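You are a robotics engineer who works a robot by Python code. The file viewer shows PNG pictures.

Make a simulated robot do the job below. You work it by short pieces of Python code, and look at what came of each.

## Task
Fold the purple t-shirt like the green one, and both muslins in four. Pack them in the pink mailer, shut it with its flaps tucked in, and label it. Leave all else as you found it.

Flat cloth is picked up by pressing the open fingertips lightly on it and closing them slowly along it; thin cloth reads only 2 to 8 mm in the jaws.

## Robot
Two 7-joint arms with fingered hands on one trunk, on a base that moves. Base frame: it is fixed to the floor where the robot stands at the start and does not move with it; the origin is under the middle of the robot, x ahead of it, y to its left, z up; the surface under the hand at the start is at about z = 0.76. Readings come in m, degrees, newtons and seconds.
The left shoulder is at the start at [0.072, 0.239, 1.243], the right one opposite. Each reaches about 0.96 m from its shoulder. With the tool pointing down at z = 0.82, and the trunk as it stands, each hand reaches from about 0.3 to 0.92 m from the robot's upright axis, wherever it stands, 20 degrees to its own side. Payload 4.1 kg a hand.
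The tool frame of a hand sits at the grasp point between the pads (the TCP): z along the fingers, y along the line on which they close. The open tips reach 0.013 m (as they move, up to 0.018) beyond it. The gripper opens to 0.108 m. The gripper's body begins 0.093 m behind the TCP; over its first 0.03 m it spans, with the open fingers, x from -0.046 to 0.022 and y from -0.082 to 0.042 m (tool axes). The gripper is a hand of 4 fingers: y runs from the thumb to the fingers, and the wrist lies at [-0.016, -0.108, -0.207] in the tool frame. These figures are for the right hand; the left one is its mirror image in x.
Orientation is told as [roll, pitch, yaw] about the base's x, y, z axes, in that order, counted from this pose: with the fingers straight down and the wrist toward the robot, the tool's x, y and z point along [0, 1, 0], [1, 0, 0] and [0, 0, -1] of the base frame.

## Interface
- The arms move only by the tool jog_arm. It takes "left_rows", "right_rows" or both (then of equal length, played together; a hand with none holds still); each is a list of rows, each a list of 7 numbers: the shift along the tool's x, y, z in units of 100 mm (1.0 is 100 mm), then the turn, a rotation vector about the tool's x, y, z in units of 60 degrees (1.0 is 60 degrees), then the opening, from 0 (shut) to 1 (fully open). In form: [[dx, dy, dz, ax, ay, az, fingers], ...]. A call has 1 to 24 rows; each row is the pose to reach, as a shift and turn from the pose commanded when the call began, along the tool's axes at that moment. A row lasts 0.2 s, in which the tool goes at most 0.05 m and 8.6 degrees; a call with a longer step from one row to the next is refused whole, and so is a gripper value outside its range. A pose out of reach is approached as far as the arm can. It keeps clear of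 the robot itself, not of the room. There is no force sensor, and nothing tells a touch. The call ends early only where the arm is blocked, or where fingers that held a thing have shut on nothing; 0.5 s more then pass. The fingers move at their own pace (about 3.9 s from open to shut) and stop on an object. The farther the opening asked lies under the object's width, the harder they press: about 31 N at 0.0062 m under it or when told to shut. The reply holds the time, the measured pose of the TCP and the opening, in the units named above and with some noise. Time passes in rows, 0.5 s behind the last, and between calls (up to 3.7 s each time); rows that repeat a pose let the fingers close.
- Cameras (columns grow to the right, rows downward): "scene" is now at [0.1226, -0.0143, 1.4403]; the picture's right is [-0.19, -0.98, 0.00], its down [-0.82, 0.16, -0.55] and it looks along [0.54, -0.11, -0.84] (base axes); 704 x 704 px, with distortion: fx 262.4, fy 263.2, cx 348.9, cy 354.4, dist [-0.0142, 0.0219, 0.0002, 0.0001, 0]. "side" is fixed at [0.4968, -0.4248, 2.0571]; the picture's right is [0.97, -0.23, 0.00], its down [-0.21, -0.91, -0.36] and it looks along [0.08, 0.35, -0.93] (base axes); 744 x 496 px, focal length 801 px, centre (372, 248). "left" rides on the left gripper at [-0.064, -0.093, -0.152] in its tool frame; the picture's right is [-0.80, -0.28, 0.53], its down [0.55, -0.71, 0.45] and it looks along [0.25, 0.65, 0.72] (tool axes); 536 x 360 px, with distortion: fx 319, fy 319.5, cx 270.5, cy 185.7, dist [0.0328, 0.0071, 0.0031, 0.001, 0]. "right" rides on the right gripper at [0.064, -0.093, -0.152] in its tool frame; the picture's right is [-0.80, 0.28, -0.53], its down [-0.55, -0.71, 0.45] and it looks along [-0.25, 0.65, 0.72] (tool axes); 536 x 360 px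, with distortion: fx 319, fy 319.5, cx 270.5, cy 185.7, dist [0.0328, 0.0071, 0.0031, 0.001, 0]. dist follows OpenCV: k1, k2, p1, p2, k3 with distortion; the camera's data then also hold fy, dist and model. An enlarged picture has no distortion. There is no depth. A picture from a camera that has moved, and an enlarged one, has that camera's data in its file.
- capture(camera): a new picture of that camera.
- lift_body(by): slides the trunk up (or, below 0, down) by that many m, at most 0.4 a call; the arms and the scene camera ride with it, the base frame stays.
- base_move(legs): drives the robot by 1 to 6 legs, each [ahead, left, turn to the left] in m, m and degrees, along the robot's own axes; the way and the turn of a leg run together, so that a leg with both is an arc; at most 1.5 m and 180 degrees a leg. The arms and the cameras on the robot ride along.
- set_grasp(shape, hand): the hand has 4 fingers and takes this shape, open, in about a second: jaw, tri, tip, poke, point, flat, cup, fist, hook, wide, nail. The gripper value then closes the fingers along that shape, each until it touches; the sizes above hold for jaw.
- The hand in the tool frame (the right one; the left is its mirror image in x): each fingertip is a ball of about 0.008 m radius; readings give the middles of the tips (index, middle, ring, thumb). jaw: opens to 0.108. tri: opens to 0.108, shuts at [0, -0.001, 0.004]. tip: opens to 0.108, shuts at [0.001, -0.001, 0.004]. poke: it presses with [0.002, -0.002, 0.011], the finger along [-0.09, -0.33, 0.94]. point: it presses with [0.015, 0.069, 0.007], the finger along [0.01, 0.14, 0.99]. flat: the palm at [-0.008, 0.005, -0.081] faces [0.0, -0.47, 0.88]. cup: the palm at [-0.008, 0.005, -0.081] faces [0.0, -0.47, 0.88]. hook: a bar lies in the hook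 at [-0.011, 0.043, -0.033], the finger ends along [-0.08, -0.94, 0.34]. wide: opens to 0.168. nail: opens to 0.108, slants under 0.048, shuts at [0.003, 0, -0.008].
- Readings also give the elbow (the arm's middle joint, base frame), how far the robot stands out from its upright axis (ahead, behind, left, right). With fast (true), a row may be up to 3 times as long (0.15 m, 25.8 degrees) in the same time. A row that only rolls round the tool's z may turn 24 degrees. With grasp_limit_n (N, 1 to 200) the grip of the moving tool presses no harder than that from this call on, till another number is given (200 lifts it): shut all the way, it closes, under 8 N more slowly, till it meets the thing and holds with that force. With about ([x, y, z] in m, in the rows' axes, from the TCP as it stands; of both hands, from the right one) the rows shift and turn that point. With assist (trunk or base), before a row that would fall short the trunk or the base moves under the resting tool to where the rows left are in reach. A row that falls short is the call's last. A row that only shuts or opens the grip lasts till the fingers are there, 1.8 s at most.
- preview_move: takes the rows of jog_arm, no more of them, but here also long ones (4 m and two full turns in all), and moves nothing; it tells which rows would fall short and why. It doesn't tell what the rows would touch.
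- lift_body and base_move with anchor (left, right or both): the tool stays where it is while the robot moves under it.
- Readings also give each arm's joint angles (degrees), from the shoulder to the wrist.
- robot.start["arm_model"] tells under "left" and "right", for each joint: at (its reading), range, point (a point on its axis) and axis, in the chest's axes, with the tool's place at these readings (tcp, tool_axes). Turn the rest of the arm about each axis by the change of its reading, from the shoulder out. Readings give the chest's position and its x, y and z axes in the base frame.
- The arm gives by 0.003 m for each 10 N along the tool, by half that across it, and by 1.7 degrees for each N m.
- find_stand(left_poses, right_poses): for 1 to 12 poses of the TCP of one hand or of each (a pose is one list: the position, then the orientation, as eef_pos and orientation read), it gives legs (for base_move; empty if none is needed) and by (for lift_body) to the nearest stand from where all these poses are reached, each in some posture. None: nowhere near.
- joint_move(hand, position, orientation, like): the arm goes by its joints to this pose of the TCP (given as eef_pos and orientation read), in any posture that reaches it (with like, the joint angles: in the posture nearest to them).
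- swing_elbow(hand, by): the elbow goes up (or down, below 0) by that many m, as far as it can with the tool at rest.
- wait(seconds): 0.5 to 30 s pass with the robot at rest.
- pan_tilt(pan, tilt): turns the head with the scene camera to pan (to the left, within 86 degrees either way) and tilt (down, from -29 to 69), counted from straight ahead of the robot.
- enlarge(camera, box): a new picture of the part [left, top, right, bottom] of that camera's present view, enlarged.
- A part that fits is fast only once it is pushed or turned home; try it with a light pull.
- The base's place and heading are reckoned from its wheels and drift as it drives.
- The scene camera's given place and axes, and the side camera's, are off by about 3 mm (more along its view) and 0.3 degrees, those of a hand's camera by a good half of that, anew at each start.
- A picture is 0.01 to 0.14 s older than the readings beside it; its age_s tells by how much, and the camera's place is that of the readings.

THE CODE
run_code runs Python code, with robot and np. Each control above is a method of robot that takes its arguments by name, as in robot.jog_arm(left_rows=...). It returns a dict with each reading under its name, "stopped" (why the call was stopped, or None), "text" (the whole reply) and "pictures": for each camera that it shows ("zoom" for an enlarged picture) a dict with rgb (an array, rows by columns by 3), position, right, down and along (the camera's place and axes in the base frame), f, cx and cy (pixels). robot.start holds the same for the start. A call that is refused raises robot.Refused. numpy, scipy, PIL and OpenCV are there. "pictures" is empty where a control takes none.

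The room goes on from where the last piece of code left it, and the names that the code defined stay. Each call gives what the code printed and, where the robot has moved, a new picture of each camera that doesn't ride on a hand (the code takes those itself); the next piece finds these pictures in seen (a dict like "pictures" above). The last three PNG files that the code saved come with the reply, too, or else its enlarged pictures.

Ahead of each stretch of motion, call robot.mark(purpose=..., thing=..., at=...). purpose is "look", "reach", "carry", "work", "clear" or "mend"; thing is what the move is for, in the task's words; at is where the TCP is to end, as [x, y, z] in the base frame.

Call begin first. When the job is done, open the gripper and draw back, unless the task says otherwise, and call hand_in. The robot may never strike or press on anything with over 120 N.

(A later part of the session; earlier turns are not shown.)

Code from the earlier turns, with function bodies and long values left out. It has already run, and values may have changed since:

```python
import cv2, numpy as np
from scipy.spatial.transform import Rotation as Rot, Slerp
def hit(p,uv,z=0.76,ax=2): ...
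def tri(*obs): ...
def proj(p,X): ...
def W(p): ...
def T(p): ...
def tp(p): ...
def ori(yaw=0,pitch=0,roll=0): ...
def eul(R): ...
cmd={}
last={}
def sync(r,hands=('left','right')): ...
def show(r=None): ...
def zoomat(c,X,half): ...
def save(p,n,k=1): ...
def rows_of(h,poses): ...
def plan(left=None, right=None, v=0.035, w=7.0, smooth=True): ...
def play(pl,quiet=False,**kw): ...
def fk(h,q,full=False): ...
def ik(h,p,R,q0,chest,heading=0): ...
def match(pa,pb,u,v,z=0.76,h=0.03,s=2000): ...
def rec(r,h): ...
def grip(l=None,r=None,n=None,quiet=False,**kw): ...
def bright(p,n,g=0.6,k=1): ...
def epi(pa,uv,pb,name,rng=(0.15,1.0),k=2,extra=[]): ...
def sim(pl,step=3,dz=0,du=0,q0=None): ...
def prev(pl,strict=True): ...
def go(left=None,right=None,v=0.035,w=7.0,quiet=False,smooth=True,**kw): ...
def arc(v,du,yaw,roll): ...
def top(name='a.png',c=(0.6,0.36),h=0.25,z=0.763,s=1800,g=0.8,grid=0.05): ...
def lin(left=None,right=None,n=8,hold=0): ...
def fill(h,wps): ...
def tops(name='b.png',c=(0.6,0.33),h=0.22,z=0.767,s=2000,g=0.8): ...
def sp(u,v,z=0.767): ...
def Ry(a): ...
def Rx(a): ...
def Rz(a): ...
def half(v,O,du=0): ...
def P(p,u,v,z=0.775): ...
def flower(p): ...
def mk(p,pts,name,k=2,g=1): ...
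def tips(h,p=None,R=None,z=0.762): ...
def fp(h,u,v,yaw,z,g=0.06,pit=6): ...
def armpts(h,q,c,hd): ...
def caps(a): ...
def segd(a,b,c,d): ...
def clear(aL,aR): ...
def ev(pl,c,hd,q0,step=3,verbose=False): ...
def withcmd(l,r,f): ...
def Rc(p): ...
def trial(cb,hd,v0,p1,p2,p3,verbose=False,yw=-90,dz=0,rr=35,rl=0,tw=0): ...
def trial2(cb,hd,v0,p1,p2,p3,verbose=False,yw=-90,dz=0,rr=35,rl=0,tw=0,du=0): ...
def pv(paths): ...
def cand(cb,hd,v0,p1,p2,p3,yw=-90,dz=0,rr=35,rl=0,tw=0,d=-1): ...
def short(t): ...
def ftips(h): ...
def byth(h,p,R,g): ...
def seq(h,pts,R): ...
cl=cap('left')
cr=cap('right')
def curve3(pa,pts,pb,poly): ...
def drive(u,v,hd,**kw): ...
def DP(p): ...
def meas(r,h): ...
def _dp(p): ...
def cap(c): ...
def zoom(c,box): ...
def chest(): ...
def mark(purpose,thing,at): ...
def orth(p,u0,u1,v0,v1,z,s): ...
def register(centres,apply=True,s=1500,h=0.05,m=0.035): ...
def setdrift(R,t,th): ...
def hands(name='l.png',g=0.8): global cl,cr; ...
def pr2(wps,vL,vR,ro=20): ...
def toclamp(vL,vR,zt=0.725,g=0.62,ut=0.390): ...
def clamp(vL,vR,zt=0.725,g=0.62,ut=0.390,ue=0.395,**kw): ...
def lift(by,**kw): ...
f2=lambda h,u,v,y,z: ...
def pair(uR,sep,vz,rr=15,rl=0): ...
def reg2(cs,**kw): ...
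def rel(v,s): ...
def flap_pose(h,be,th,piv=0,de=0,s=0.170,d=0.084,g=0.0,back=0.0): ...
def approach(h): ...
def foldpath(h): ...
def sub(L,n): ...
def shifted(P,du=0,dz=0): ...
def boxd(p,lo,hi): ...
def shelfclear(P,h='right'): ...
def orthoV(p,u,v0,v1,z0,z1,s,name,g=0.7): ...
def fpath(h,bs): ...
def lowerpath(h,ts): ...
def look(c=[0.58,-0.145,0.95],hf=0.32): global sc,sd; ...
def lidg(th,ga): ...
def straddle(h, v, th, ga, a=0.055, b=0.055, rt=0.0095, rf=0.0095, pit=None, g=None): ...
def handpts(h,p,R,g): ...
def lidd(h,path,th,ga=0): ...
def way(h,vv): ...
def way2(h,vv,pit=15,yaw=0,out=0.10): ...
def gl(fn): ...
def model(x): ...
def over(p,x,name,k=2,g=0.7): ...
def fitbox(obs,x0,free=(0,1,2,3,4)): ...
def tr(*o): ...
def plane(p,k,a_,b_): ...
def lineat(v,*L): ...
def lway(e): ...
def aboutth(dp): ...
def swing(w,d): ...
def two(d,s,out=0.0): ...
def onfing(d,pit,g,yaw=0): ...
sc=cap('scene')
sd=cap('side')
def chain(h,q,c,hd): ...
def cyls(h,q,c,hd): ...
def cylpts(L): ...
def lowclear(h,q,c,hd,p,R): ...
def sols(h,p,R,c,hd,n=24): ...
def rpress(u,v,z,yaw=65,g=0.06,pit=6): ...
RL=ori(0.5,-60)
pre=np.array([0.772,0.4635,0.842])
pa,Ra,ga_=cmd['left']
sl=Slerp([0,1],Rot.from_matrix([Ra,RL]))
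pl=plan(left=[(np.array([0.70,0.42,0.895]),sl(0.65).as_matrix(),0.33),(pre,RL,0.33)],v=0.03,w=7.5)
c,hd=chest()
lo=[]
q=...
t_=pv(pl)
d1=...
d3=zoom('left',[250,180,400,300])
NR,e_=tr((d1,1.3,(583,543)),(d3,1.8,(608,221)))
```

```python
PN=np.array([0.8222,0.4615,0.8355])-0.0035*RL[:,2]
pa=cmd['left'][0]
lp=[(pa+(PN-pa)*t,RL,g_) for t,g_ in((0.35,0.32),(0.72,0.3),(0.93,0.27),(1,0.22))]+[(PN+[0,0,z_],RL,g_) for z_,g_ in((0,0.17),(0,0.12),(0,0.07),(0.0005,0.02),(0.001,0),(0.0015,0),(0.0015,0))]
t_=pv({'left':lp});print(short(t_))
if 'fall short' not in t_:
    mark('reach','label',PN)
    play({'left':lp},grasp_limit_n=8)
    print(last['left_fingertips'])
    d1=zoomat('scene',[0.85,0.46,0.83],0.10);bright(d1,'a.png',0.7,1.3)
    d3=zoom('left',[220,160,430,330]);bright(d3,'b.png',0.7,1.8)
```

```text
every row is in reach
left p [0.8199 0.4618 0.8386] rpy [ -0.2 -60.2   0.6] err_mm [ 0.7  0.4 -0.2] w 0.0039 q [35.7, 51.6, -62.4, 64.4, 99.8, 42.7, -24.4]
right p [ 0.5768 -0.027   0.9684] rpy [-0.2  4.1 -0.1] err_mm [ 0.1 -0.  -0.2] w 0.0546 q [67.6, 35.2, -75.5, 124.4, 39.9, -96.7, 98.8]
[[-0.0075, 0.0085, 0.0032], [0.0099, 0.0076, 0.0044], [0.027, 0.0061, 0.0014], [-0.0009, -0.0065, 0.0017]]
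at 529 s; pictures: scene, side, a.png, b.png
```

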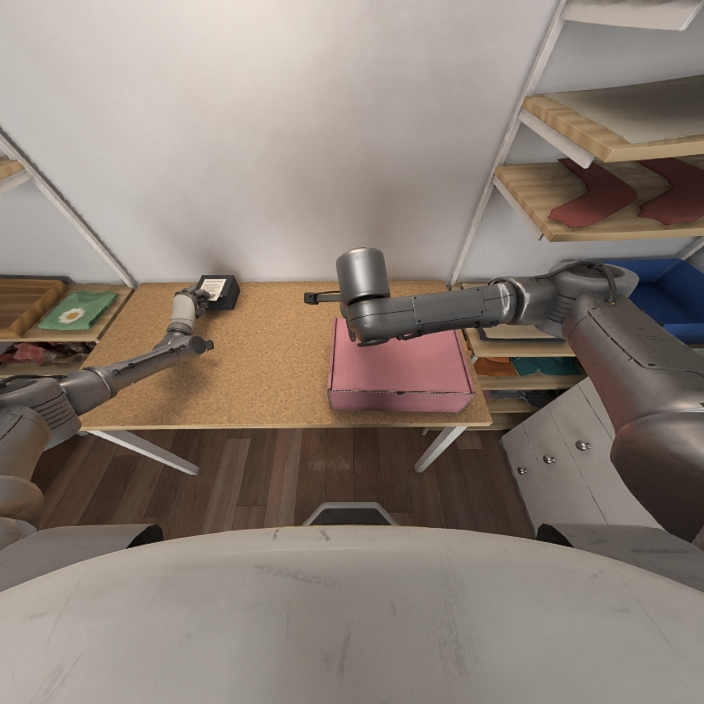

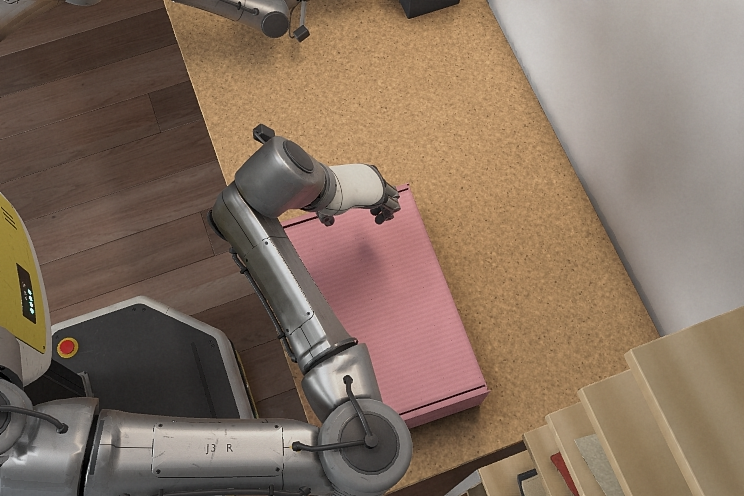

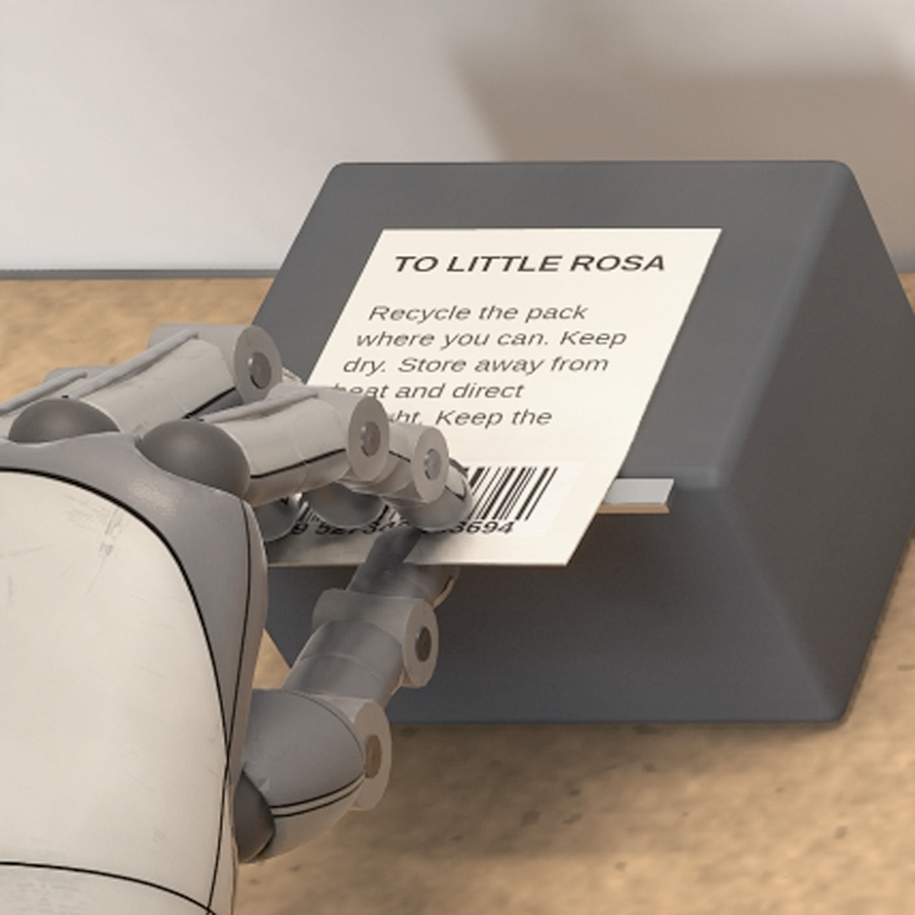

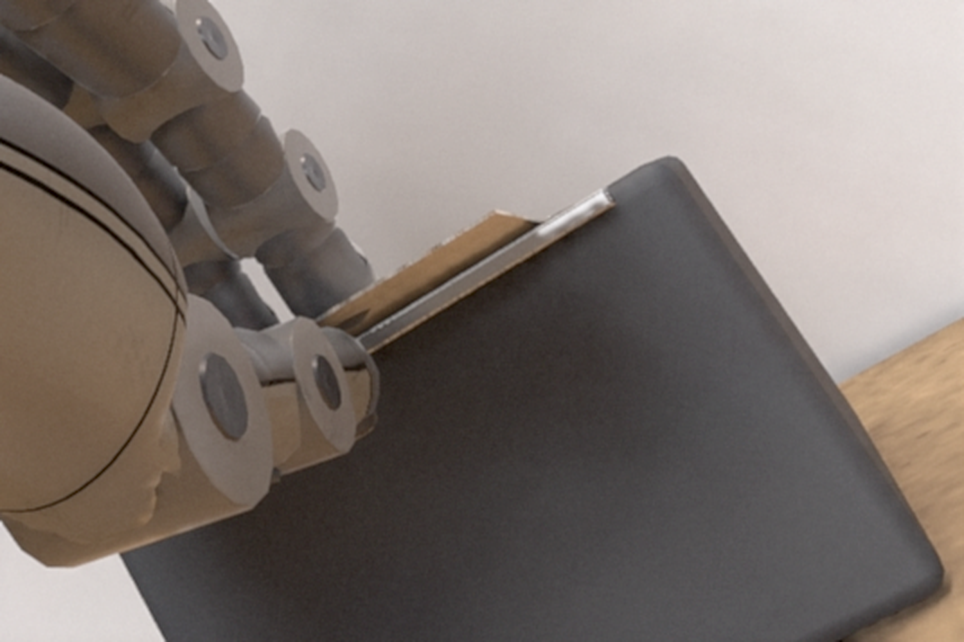

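```python
pa=cmd['left'][0]
lp=[(pa+[du,0,dz],RL,0) for du,dz in((0.0003,0.004),(0.001,0.011),(0.0025,0.02),(0.004,0.028),(0.005,0.032))]
mark('work','label',lp[-1][0])
play({'left':lp},grasp_limit_n=8)
print(last['left_fingertips'])
d1=zoomat('scene',[0.85,0.46,0.83],0.10);bright(d1,'a.png',0.7,1.3)
d3=zoom('left',[220,160,500,360]);bright(d3,'b.png',0.7,1.8)
```

```text
left p [0.825  0.4618 0.8704] rpy [ -0.5 -60.1   0.9] err_mm [ 0.8  0.3 -0.4] w 0.0006 q [36.1, 55.1, -60.0, 70.3, 104.8, 40.1, -29.8]
right p [ 0.5769 -0.0269  0.9683] rpy [-0.2  4.1 -0.1] err_mm [ 0.2  0.1 -0.3] w 0.0546 q [67.6, 35.2, -75.5, 124.5, 39.9, -96.7, 98.8]
[[-0.0092, 0.0076, 0.0045], [0.0092, 0.0073, 0.0046], [0.0269, 0.0032, -0.0003], [-0.0012, -0.0059, 0.0019]]
at 530 s; pictures: scene, side, a.png, b.png
```

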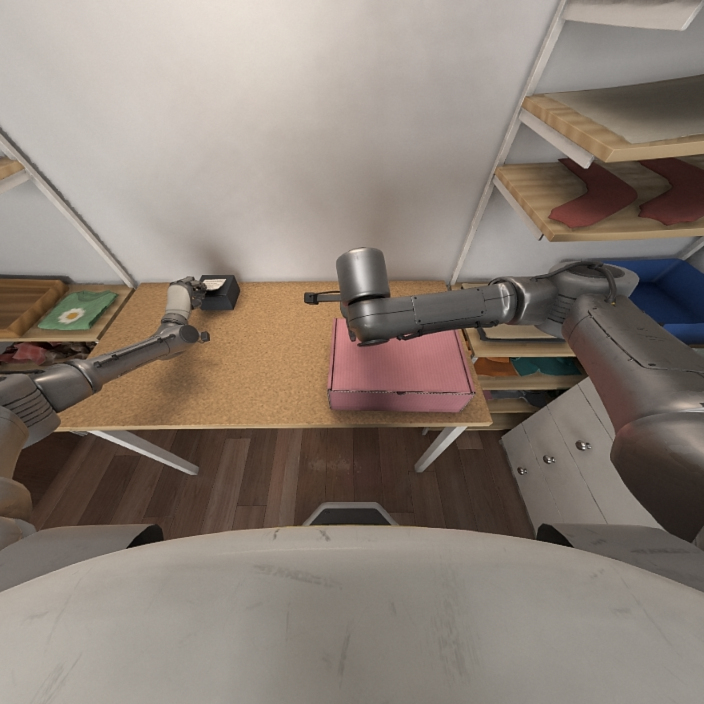

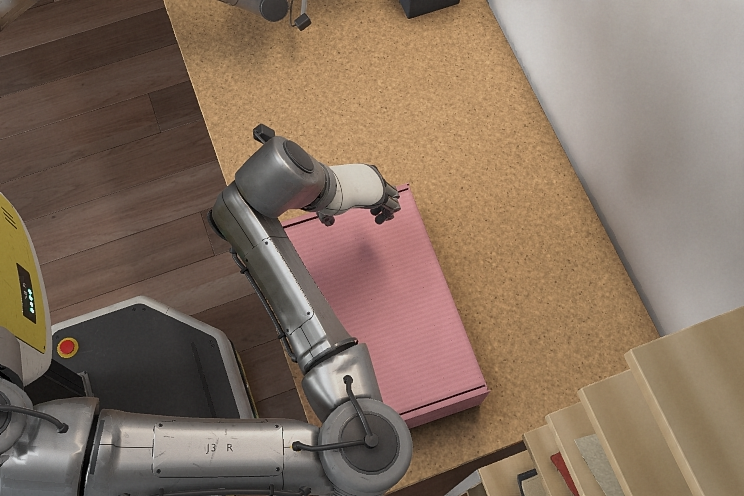

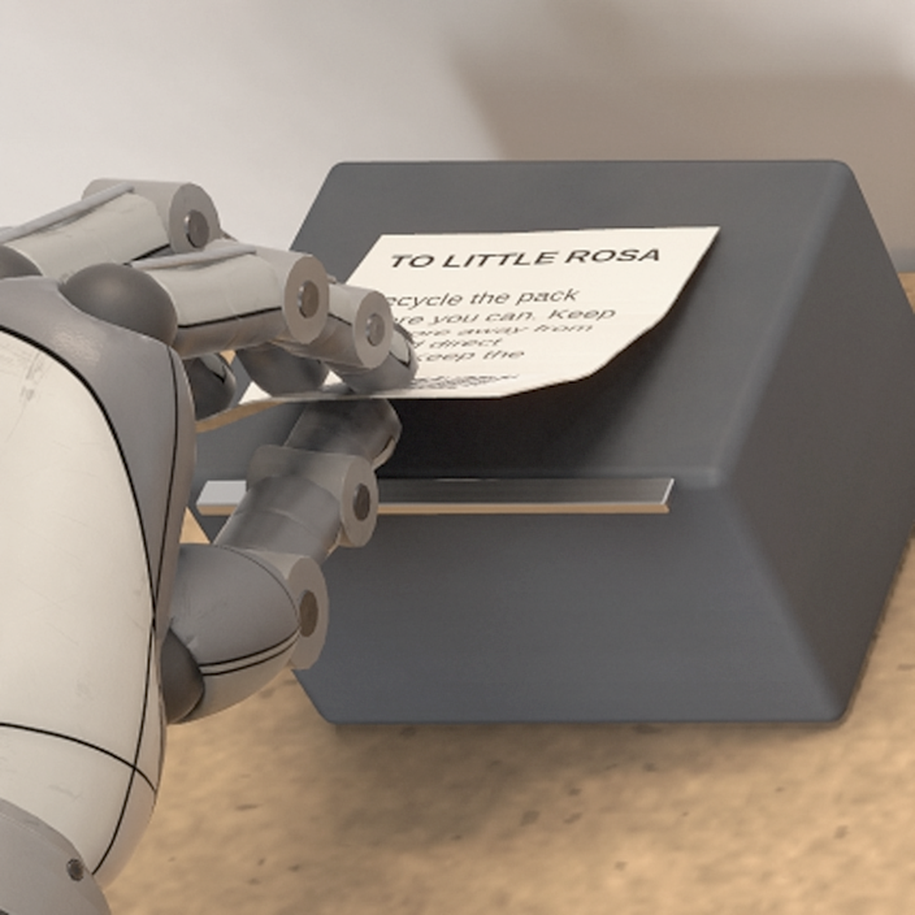

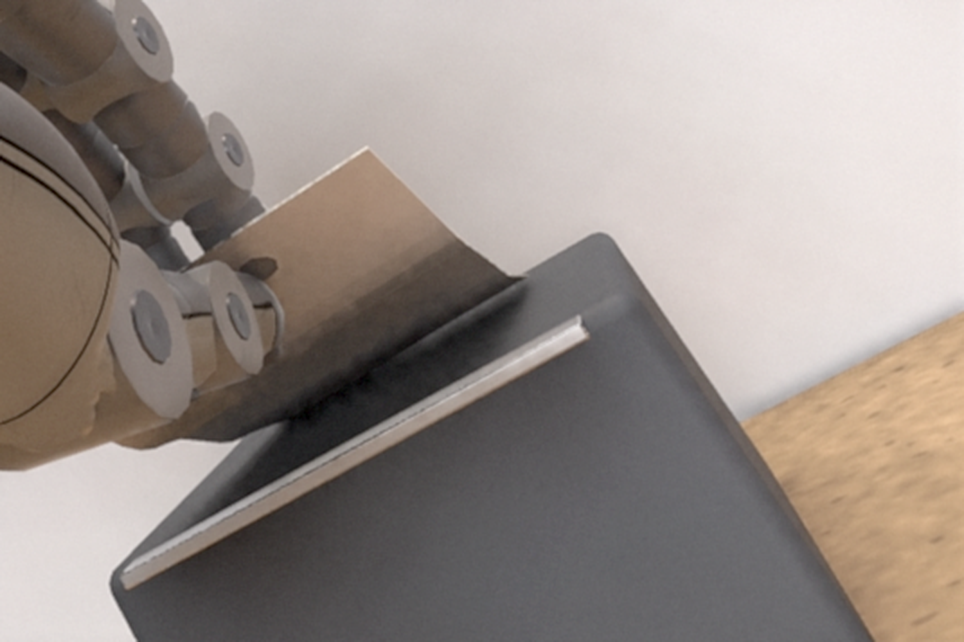

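```python
pa=cmd['left'][0];e_=np.array([0.70,0.33,0.985])
pl=plan(left=[(pa+[0.004,0,0.035],RL,0),(pa+[-0.012,-0.005,0.075],RL,0),(e_,RL,0)],v=0.025)
t_=pv(pl);print(short(t_),len(pl['left']))
if 'fall short' not in t_:
    mark('carry','label',e_)
    play(pl,grasp_limit_n=8)
    print(last['left_fingertips'])
    d1=zoomat('scene',e_+[0.03,0,-0.03],0.09);bright(d1,'a.png',0.7,1.3)
    d3=cap('left');bright(d3,'b.png',0.7,2)
    d4=zoomat('side',e_+[0.03,0,-0.03],0.09);bright(d4,'c.png',0.7,1.3)
```

```text
every row is in reach 13
left p [0.7001 0.3304 0.9854] rpy [ -0.5 -60.1   0.9] err_mm [0.1 0.4 0.4] w 0.0 q [34.4, 72.7, -59.2, 119.7, 137.6, 59.3, -66.7]
right p [ 0.5768 -0.0269  0.9683] rpy [-0.2  4.1 -0.1] err_mm [ 0.1  0.1 -0.3] w 0.0546 q [67.6, 35.2, -75.6, 124.3, 39.8, -96.6, 98.8]
[[-0.0078, 0.0072, 0.0041], [0.0089, 0.0061, 0.0042], [0.0269, 0.0032, -0.0003], [-0.0009, -0.006, 0.0028]]
at 534 s; pictures: scene, side, a.png, b.png, c.png
```

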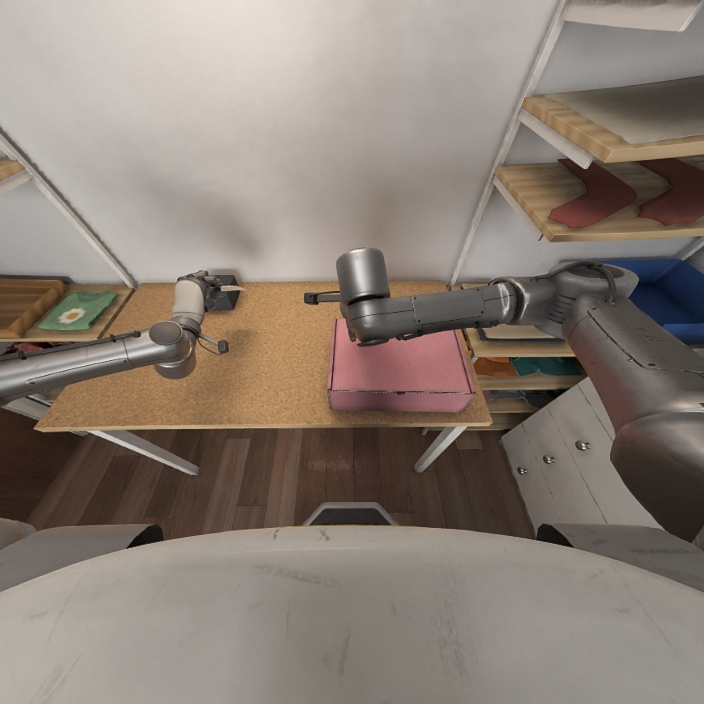

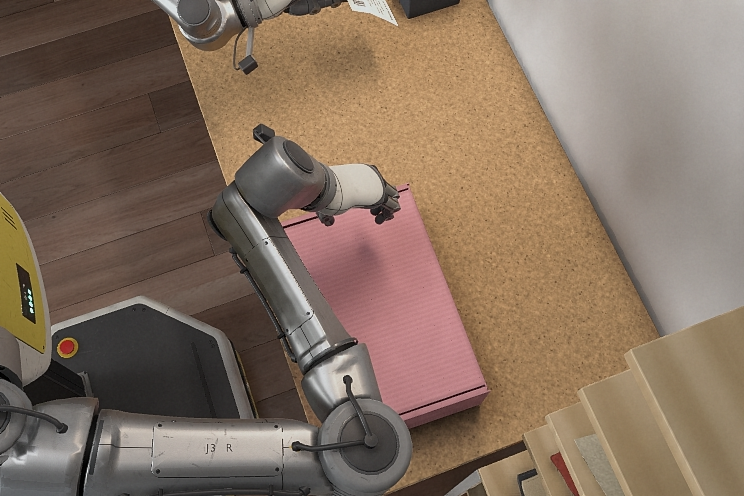

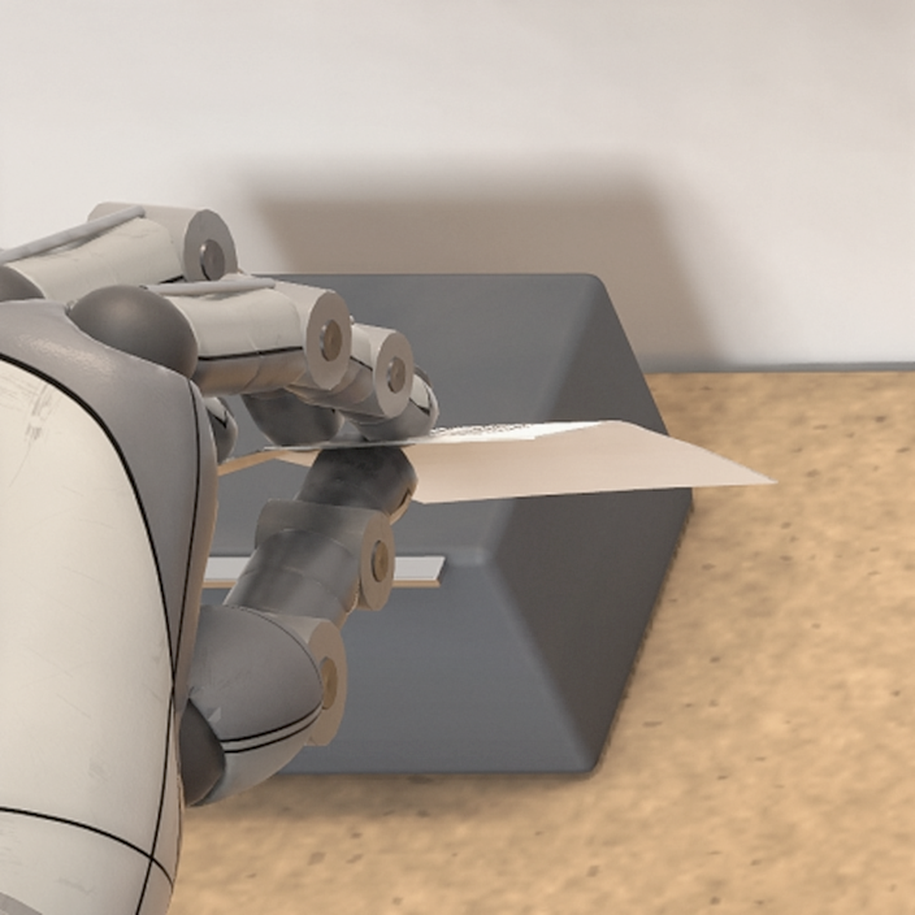

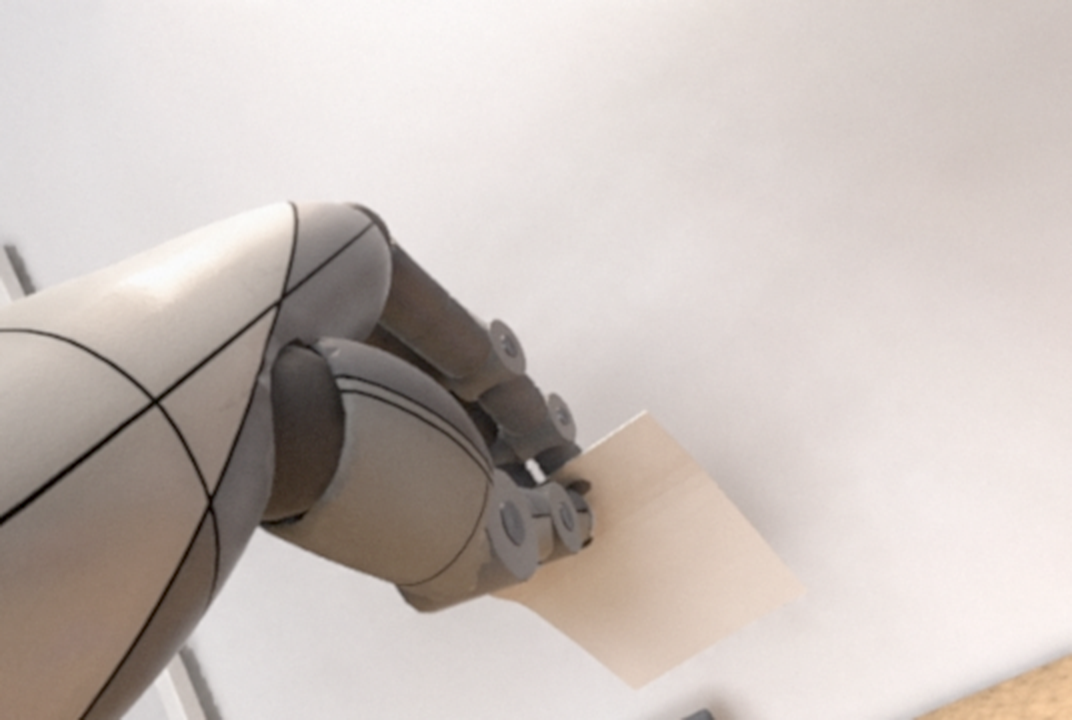

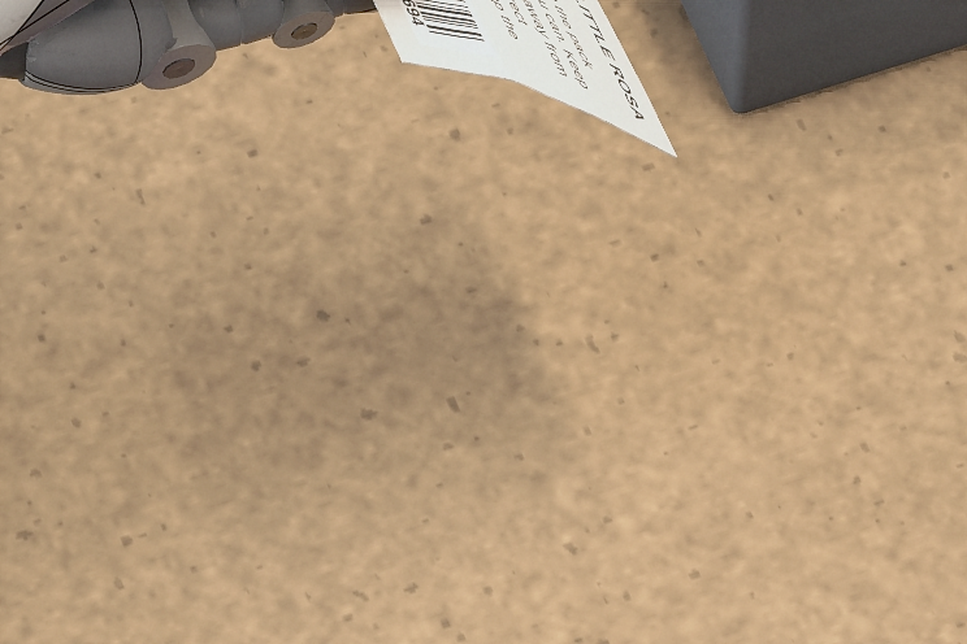

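```python
pa=cmd['left'][0];LC={}
for n_,o_ in(('FR',((d1,1.3,(777,482)),(d3,2,(808,592)),(d4,1.3,(677,157)))),('FL',((d1,1.3,(422,503)),(d3,2,(638,689)))),('NR',((d1,1.3,(535,437)),(d3,2,(645,410)),(d4,1.3,(402,62)))),('K',((d1,1.3,(618,420)),(d4,1.3,(516,80))))):
    X,e_=tr(*o_);LC[n_]=X-pa;print(n_,X,(X-pa).round(4),e_)
b1=zoomat('scene',[0.56,-0.155,0.88],0.24);bright(b1,'a.png',0.7,1.4)
hands('b.png')
```

```text
FR [0.7729 0.2899 0.9147] [ 0.0729 -0.0401 -0.0703] 0.0014
FL [0.7694 0.3645 0.9128] [ 0.0694  0.0345 -0.0722] 0.0004
NR [0.6918 0.2906 0.9934] [-0.0082 -0.0394  0.0084] 0.0014
K [0.7235 0.2897 0.972 ] [ 0.0235 -0.0403 -0.013 ] 0.0012
at 534 s; pictures: a.png, b.png
```

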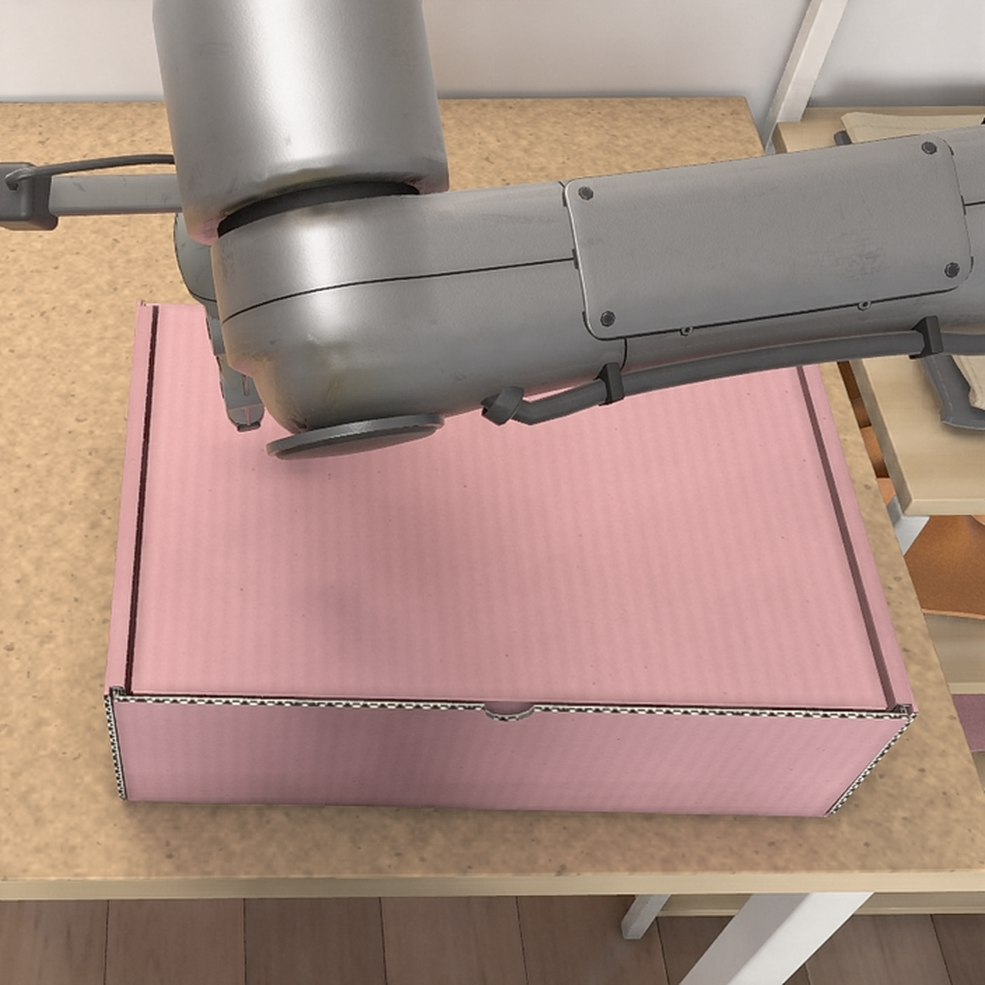

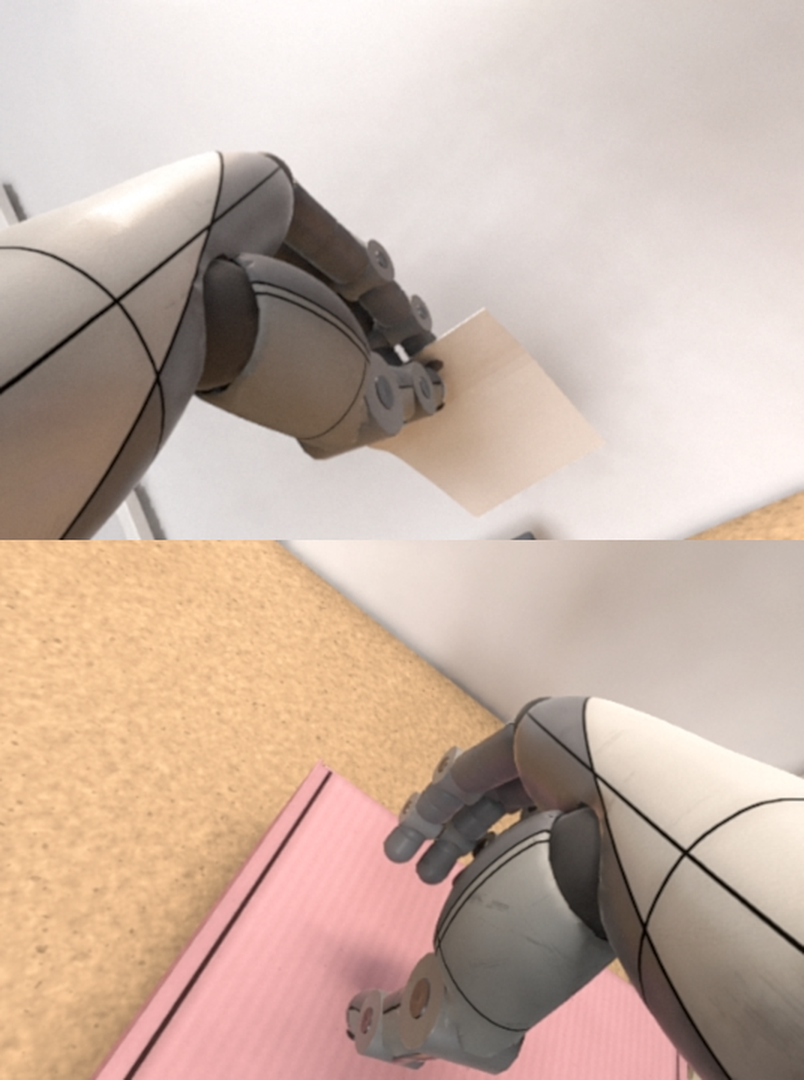

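```python
FLc=hit(b1,np.array((131,693))/1.4,0.877);FRc=hit(b1,np.array((886,709))/1.4,0.877);BLc=hit(b1,np.array((157,305))/1.4,0.879)
print(FLc,FRc,BLc,np.degrees(np.arctan2(FLc[0]-FRc[0],FLc[1]-FRc[1])))
def shelfd(h,q,c,hd):
    X=np.vstack(cylpts(cyls(h,q,c,hd)));e=np.maximum(0,np.array([0.639-X[:,0],X[:,1]+0.426,1.118-X[:,2]]).T);return np.linalg.norm(e,axis=1).min()
def check(P2,step=2):
    c,hd=chest();q={h:np.array(last[h+'_joint angles'],float) for h in('left','right')};N=len(list(P2.values())[0]);out=[]
    for i in sorted(set(list(range(0,N,step))+[N-1])):
        X={};lo=[];es=0
        for h in q:
            w=P2[h][i] if h in P2 else cmd[h];q[h],e_=ik(h,w[0],w[1],q[h],c,hd);es=max(es,e_);lo.append(min(lowclear(h,q[h],c,hd,w[0],w[1])))
            X[h]=np.vstack(cylpts(cyls(h,q[h],c,hd))+[handpts(h,*w)])
        d_=np.linalg.norm(X['left'][:,None]-X['right'][None],axis=2).min()
        out.append([es,min(lo),d_,shelfd('right',q['right'],c,hd)])
    out=np.array(out);print('ik',out[:,0].max().round(1),'low',out[:,1].min().round(3),'arms',out[:,2].round(2),'shelf',out[:,3].min().round(3),{h:q[h].round() for h in q})
RL2=ori(-1.8,-59);L0=np.array([0.563,-0.153,0.962])
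for yw in(55,70):
    rw=fp('right',0.612,-0.25,yw,0.965,0.06,6)
    pl=plan(left=[(np.array([0.60,0.10,0.995]),RL2,0),(L0+[0,0.03,0.015],RL2,0),(L0,RL2,0)],right=[(np.array([0.59,-0.20,0.975]),ori(yw*0.7,5),0.2),rw],v=0.03,w=7)
    print(yw,len(pl['left']),len(pl['right']),[np.round(w[0][1],2) for w in pl['right']]);check(pl);print(short(pv(pl)))
```

```text
[0.4532 0.0192 0.877 ] [ 0.4454 -0.3157  0.877 ] [0.6881 0.0138 0.879 ] 1.3400554973050407
55 20 20 [np.float64(-0.03), np.float64(-0.05), np.float64(-0.07), np.float64(-0.09), np.float64(-0.11), np.float64(-0.13), np.float64(-0.15), np.float64(-0.16), np.float64(-0.18), np.float64(-0.2), np.float64(-0.21), np.float64(-0.22), np.float64(-0.22), np.float64(-0.23), np.float64(-0.24), np.float64(-0.24), np.float64(-0.25), np.float64(-0.26), np.float64(-0.26), np.float64(-0.26)]
ik 0.0 low 0.075 arms [0.23 0.24 0.25 0.25 0.26 0.23 0.19 0.15 0.12 0.09 0.08] shelf 0.054 {'left': array([  41.,    8.,  -74.,  113.,  125.,   95., -109.]), 'right': array([ 64.,  73., -74., 120.,  79., -46.,   8.])}
every row is in reach
70 20 20 [np.float64(-0.03), np.float64(-0.05), np.float64(-0.07), np.float64(-0.09), np.float64(-0.11), np.float64(-0.13), np.float64(-0.15), np.float64(-0.16), np.float64(-0.18), np.float64(-0.2), np.float64(-0.21), np.float64(-0.22), np.float64(-0.22), np.float64(-0.23), np.float64(-0.24), np.float64(-0.25), np.float64(-0.25), np.float64(-0.26), np.float64(-0.26), np.float64(-0.26)]
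ik 0.0 low 0.075 arms [0.23 0.24 0.26 0.26 0.26 0.22 0.18 0.15 0.11 0.08 0.08] shelf 0.032 {'left': array([  41.,    8.,  -74.,  113.,  125.,   95., -109.]), 'right': array([ 65.,  72., -72., 115.,  94., -49., -17.])}
every row is in reach
at 534 s; pictures: scene, side
```

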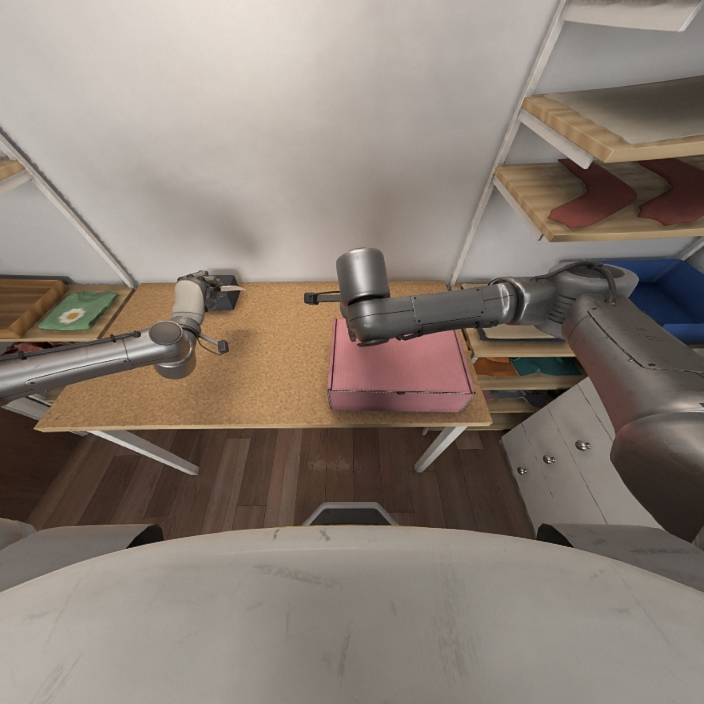

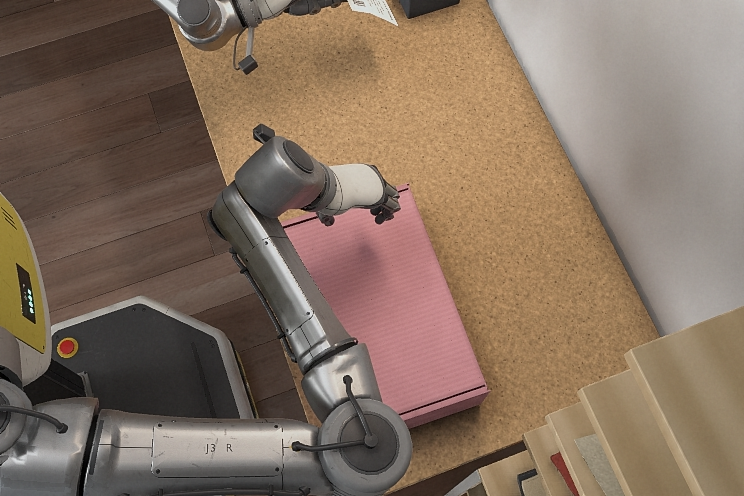

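```python
RL2=ori(-1.2,-59);L0=np.array([0.563,-0.147,0.963])
rw=fp('right',0.60,-0.248,48,0.93,0.06,4)
pl=plan(left=[(np.array([0.60,0.10,0.995]),RL2,0),(L0+[0,0.03,0.015],RL2,0),(L0,RL2,0)],right=[(np.array([0.58,-0.21,0.955]),ori(32,4),0.2),rw],v=0.03,w=7)
check(pl);t_=pv(pl);print(short(t_))
if 'fall short' not in t_:
    mark('carry','label',L0)
    play(pl)
    print(shelfd('right',last['right_joint angles'],*chest()))
    def lk(cn=[0.58,-0.15,0.90],hf=0.13):
        global sc,sd
        hands('l.png');sc=zoomat('scene',cn,hf);bright(sc,'a.png',0.8,1.3);sd=zoomat('side',cn,hf);bright(sd,'b.png',0.8,1.5)
    lk()
```

```text
ik 0.0 low 0.076 arms [0.22 0.24 0.24 0.24 0.24 0.22 0.18 0.14 0.1  0.08] shelf 0.072 {'left': array([  40.,    9.,  -74.,  114.,  125.,   96., -109.]), 'right': array([ 60.,  74., -79., 123.,  63., -40.,  24.])}
every row is in reach
left p [ 0.5631 -0.1467  0.9627] rpy [ -0.  -59.3  -1.3] err_mm [ 0.1  0.3 -0.3] w 0.0 q [40.1, 9.1, -73.9, 115.0, 123.9, 95.6, -109.0]
right p [ 0.5928 -0.2566  0.9301] rpy [ 0.1  4.  47.8] err_mm [ 0.1 -0.5  0.1] w 0.0063 q [60.0, 73.8, -77.7, 123.8, 62.8, -41.5, 24.5]
0.07374225799508208
at 539 s; pictures: scene, side, l.png, a.png, b.png
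```

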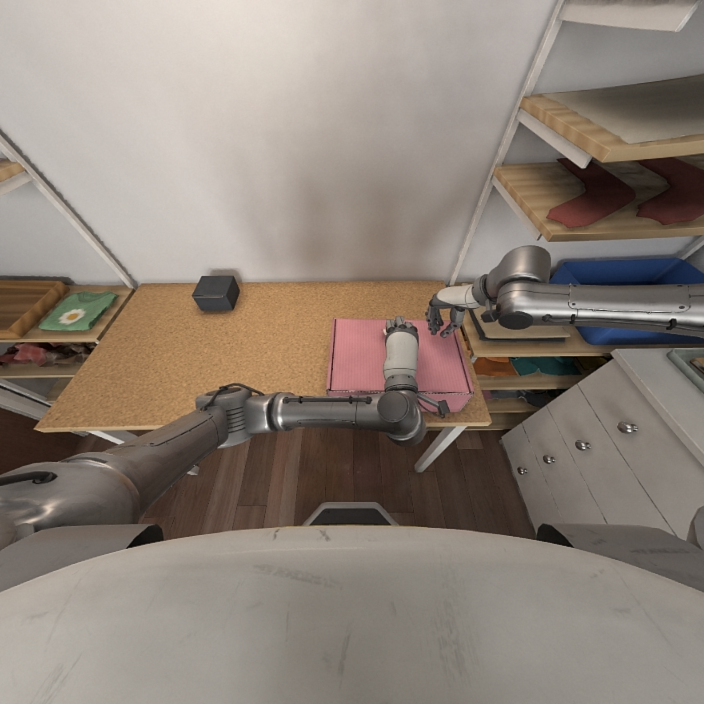

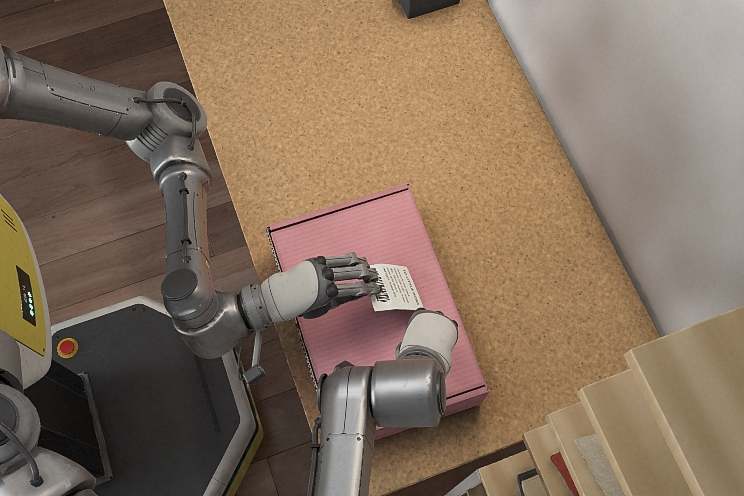

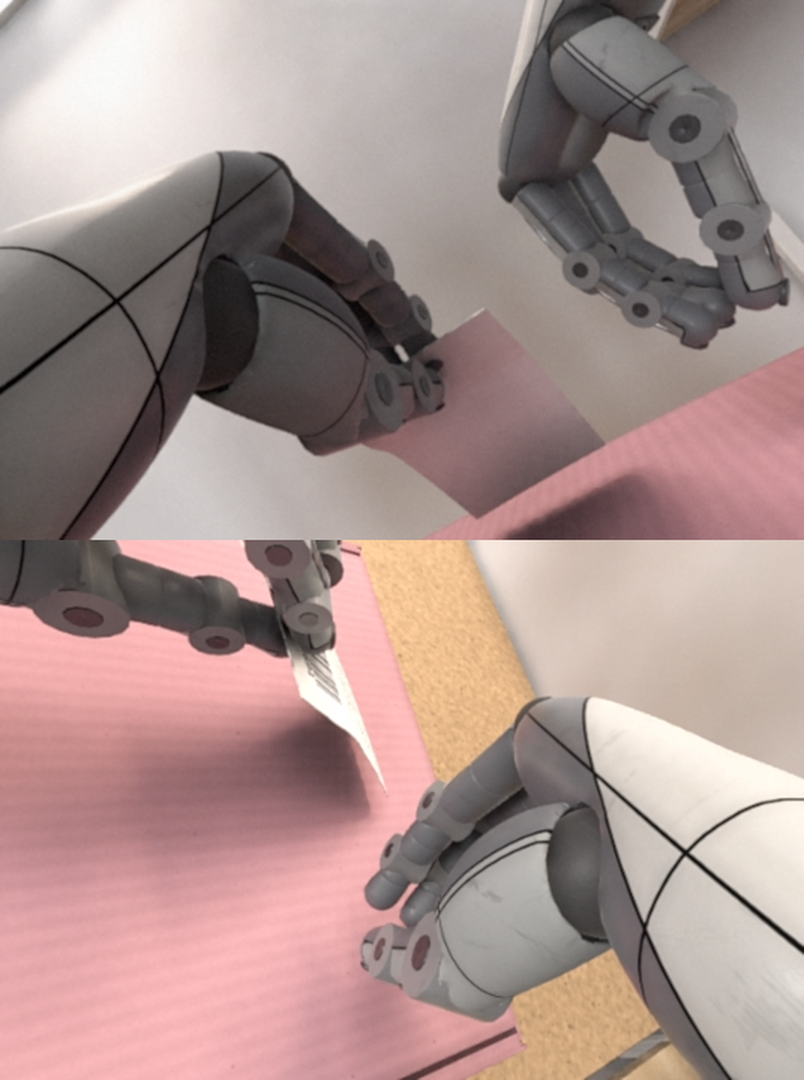

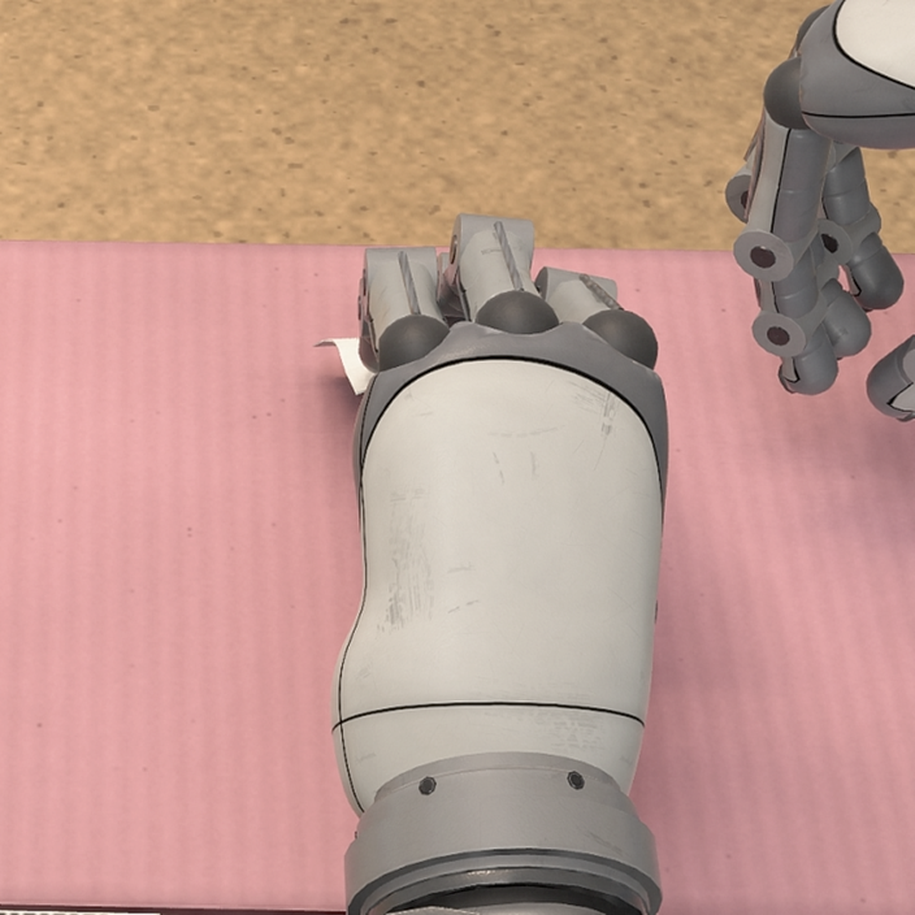

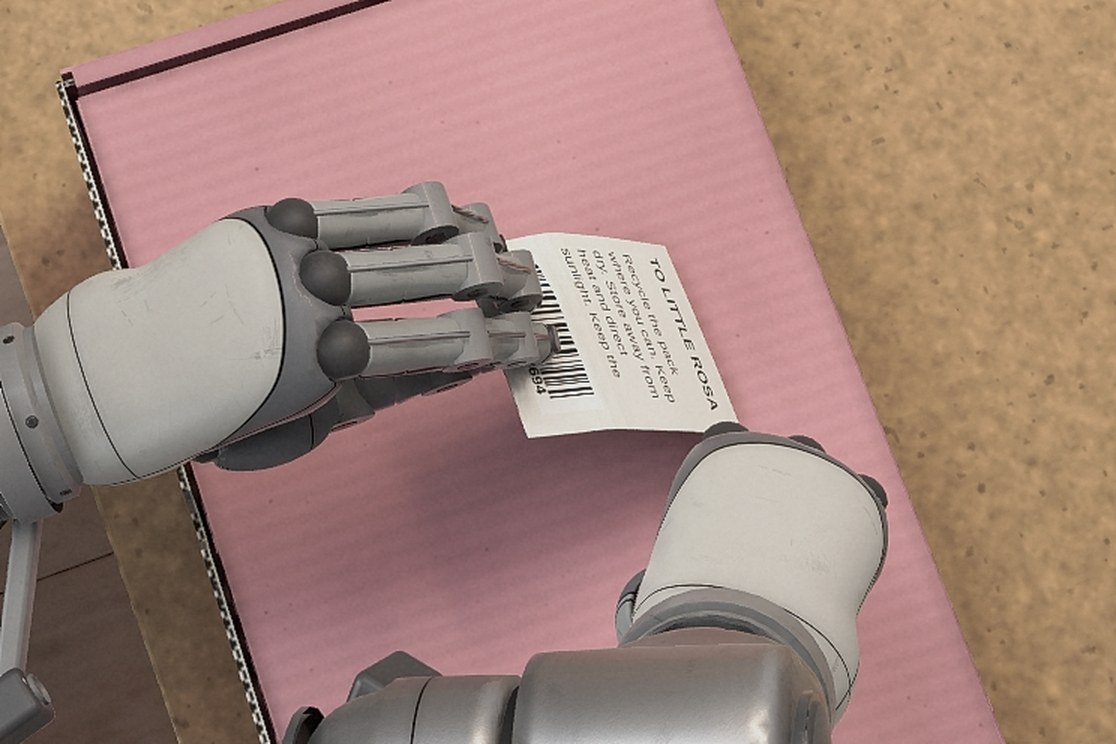

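```python
Rr=ori(-75,6,81.6);JT=[Rr.T@(np.array(X)-[0.4993,-0.3057,0.9176]) for X in([0.44,-0.289,0.946],[0.475,-0.294,0.938])];print(np.round(JT,4))
for pit in(-59,-54,-50):
    R_=ori(0,pit);print(pit,[round((R_@j)[2]-r_,4) for j,r_ in zip(JT,(0.0135,0.0105))],(R_@[0,-0.006,0.003])[2]-0.008)
print('FR',tr((cr,1.5,(387,256)),(cl,1.5,(605,441))),'FL',tr((sd,1.5,(665,246)),(cl,1.5,(477,518))),'NR',tr((cr,1.5,(300,155)),(cl,1.5,(484,308)),(sd,1.5,(528,438))))
```

```text
[[ 0.017  -0.0343 -0.056 ]
 [ 0.0153 -0.0196 -0.0229]]
-59 [np.float64(-0.014), np.float64(-0.0155)] -0.014688118028942838
-54 [np.float64(-0.0083), np.float64(-0.0129)] -0.014617457723127104
-50 [np.float64(-0.0037), np.float64(-0.0108)] -0.014524629487773486
FR (array([ 0.6326, -0.1885,  0.8928]), np.float64(0.0002)) FL (array([ 0.6328, -0.114 ,  0.8889]), np.float64(0.0003)) NR (array([ 0.5544, -0.1858,  0.9706]), np.float64(0.0011))
at 539 s; pictures: none, as the robot has not moved
```

```python
ZL=0.878
lp=[(np.array([u_,-0.1468,ZL+h_]),ori(-1.2,p_),0) for u_,h_,p_ in((0.563,0.079,-59),(0.5615,0.072,-59),(0.555,0.062,-59),(0.5475,0.05,-58.5),(0.542,0.039,-58),(0.538,0.03,-57.5),(0.536,0.025,-57),(0.5355,0.0235,-57))]
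P2={'left':lp};check(P2,3);t_=pv(P2);print(short(t_))
if 'fall short' not in t_:
    mark('carry','label',lp[-1][0])
    play(P2);lk()
```

```text
ik 0.0 low 0.059 arms [0.08 0.09 0.1  0.1 ] shelf 0.072 {'left': array([  35.,    8.,  -79.,  110.,  121.,   95., -104.]), 'right': array([ 60.,  73., -78., 123.,  63., -41.,  24.])}
every row is in reach
left p [ 0.5356 -0.1468  0.9007] rpy [  0.2 -57.   -1.4] err_mm [ 0.1  0.  -0.8] w 0.0 q [35.5, 8.3, -78.8, 110.8, 120.7, 95.7, -104.0]
right p [ 0.5928 -0.2567  0.93  ] rpy [ 0.1  4.  47.8] err_mm [ 0.1 -0.6 -0. ] w 0.0063 q [60.0, 73.8, -77.6, 123.8, 62.9, -41.5, 24.4]
at 541 s; pictures: scene, side, l.png, a.png, b.png
```

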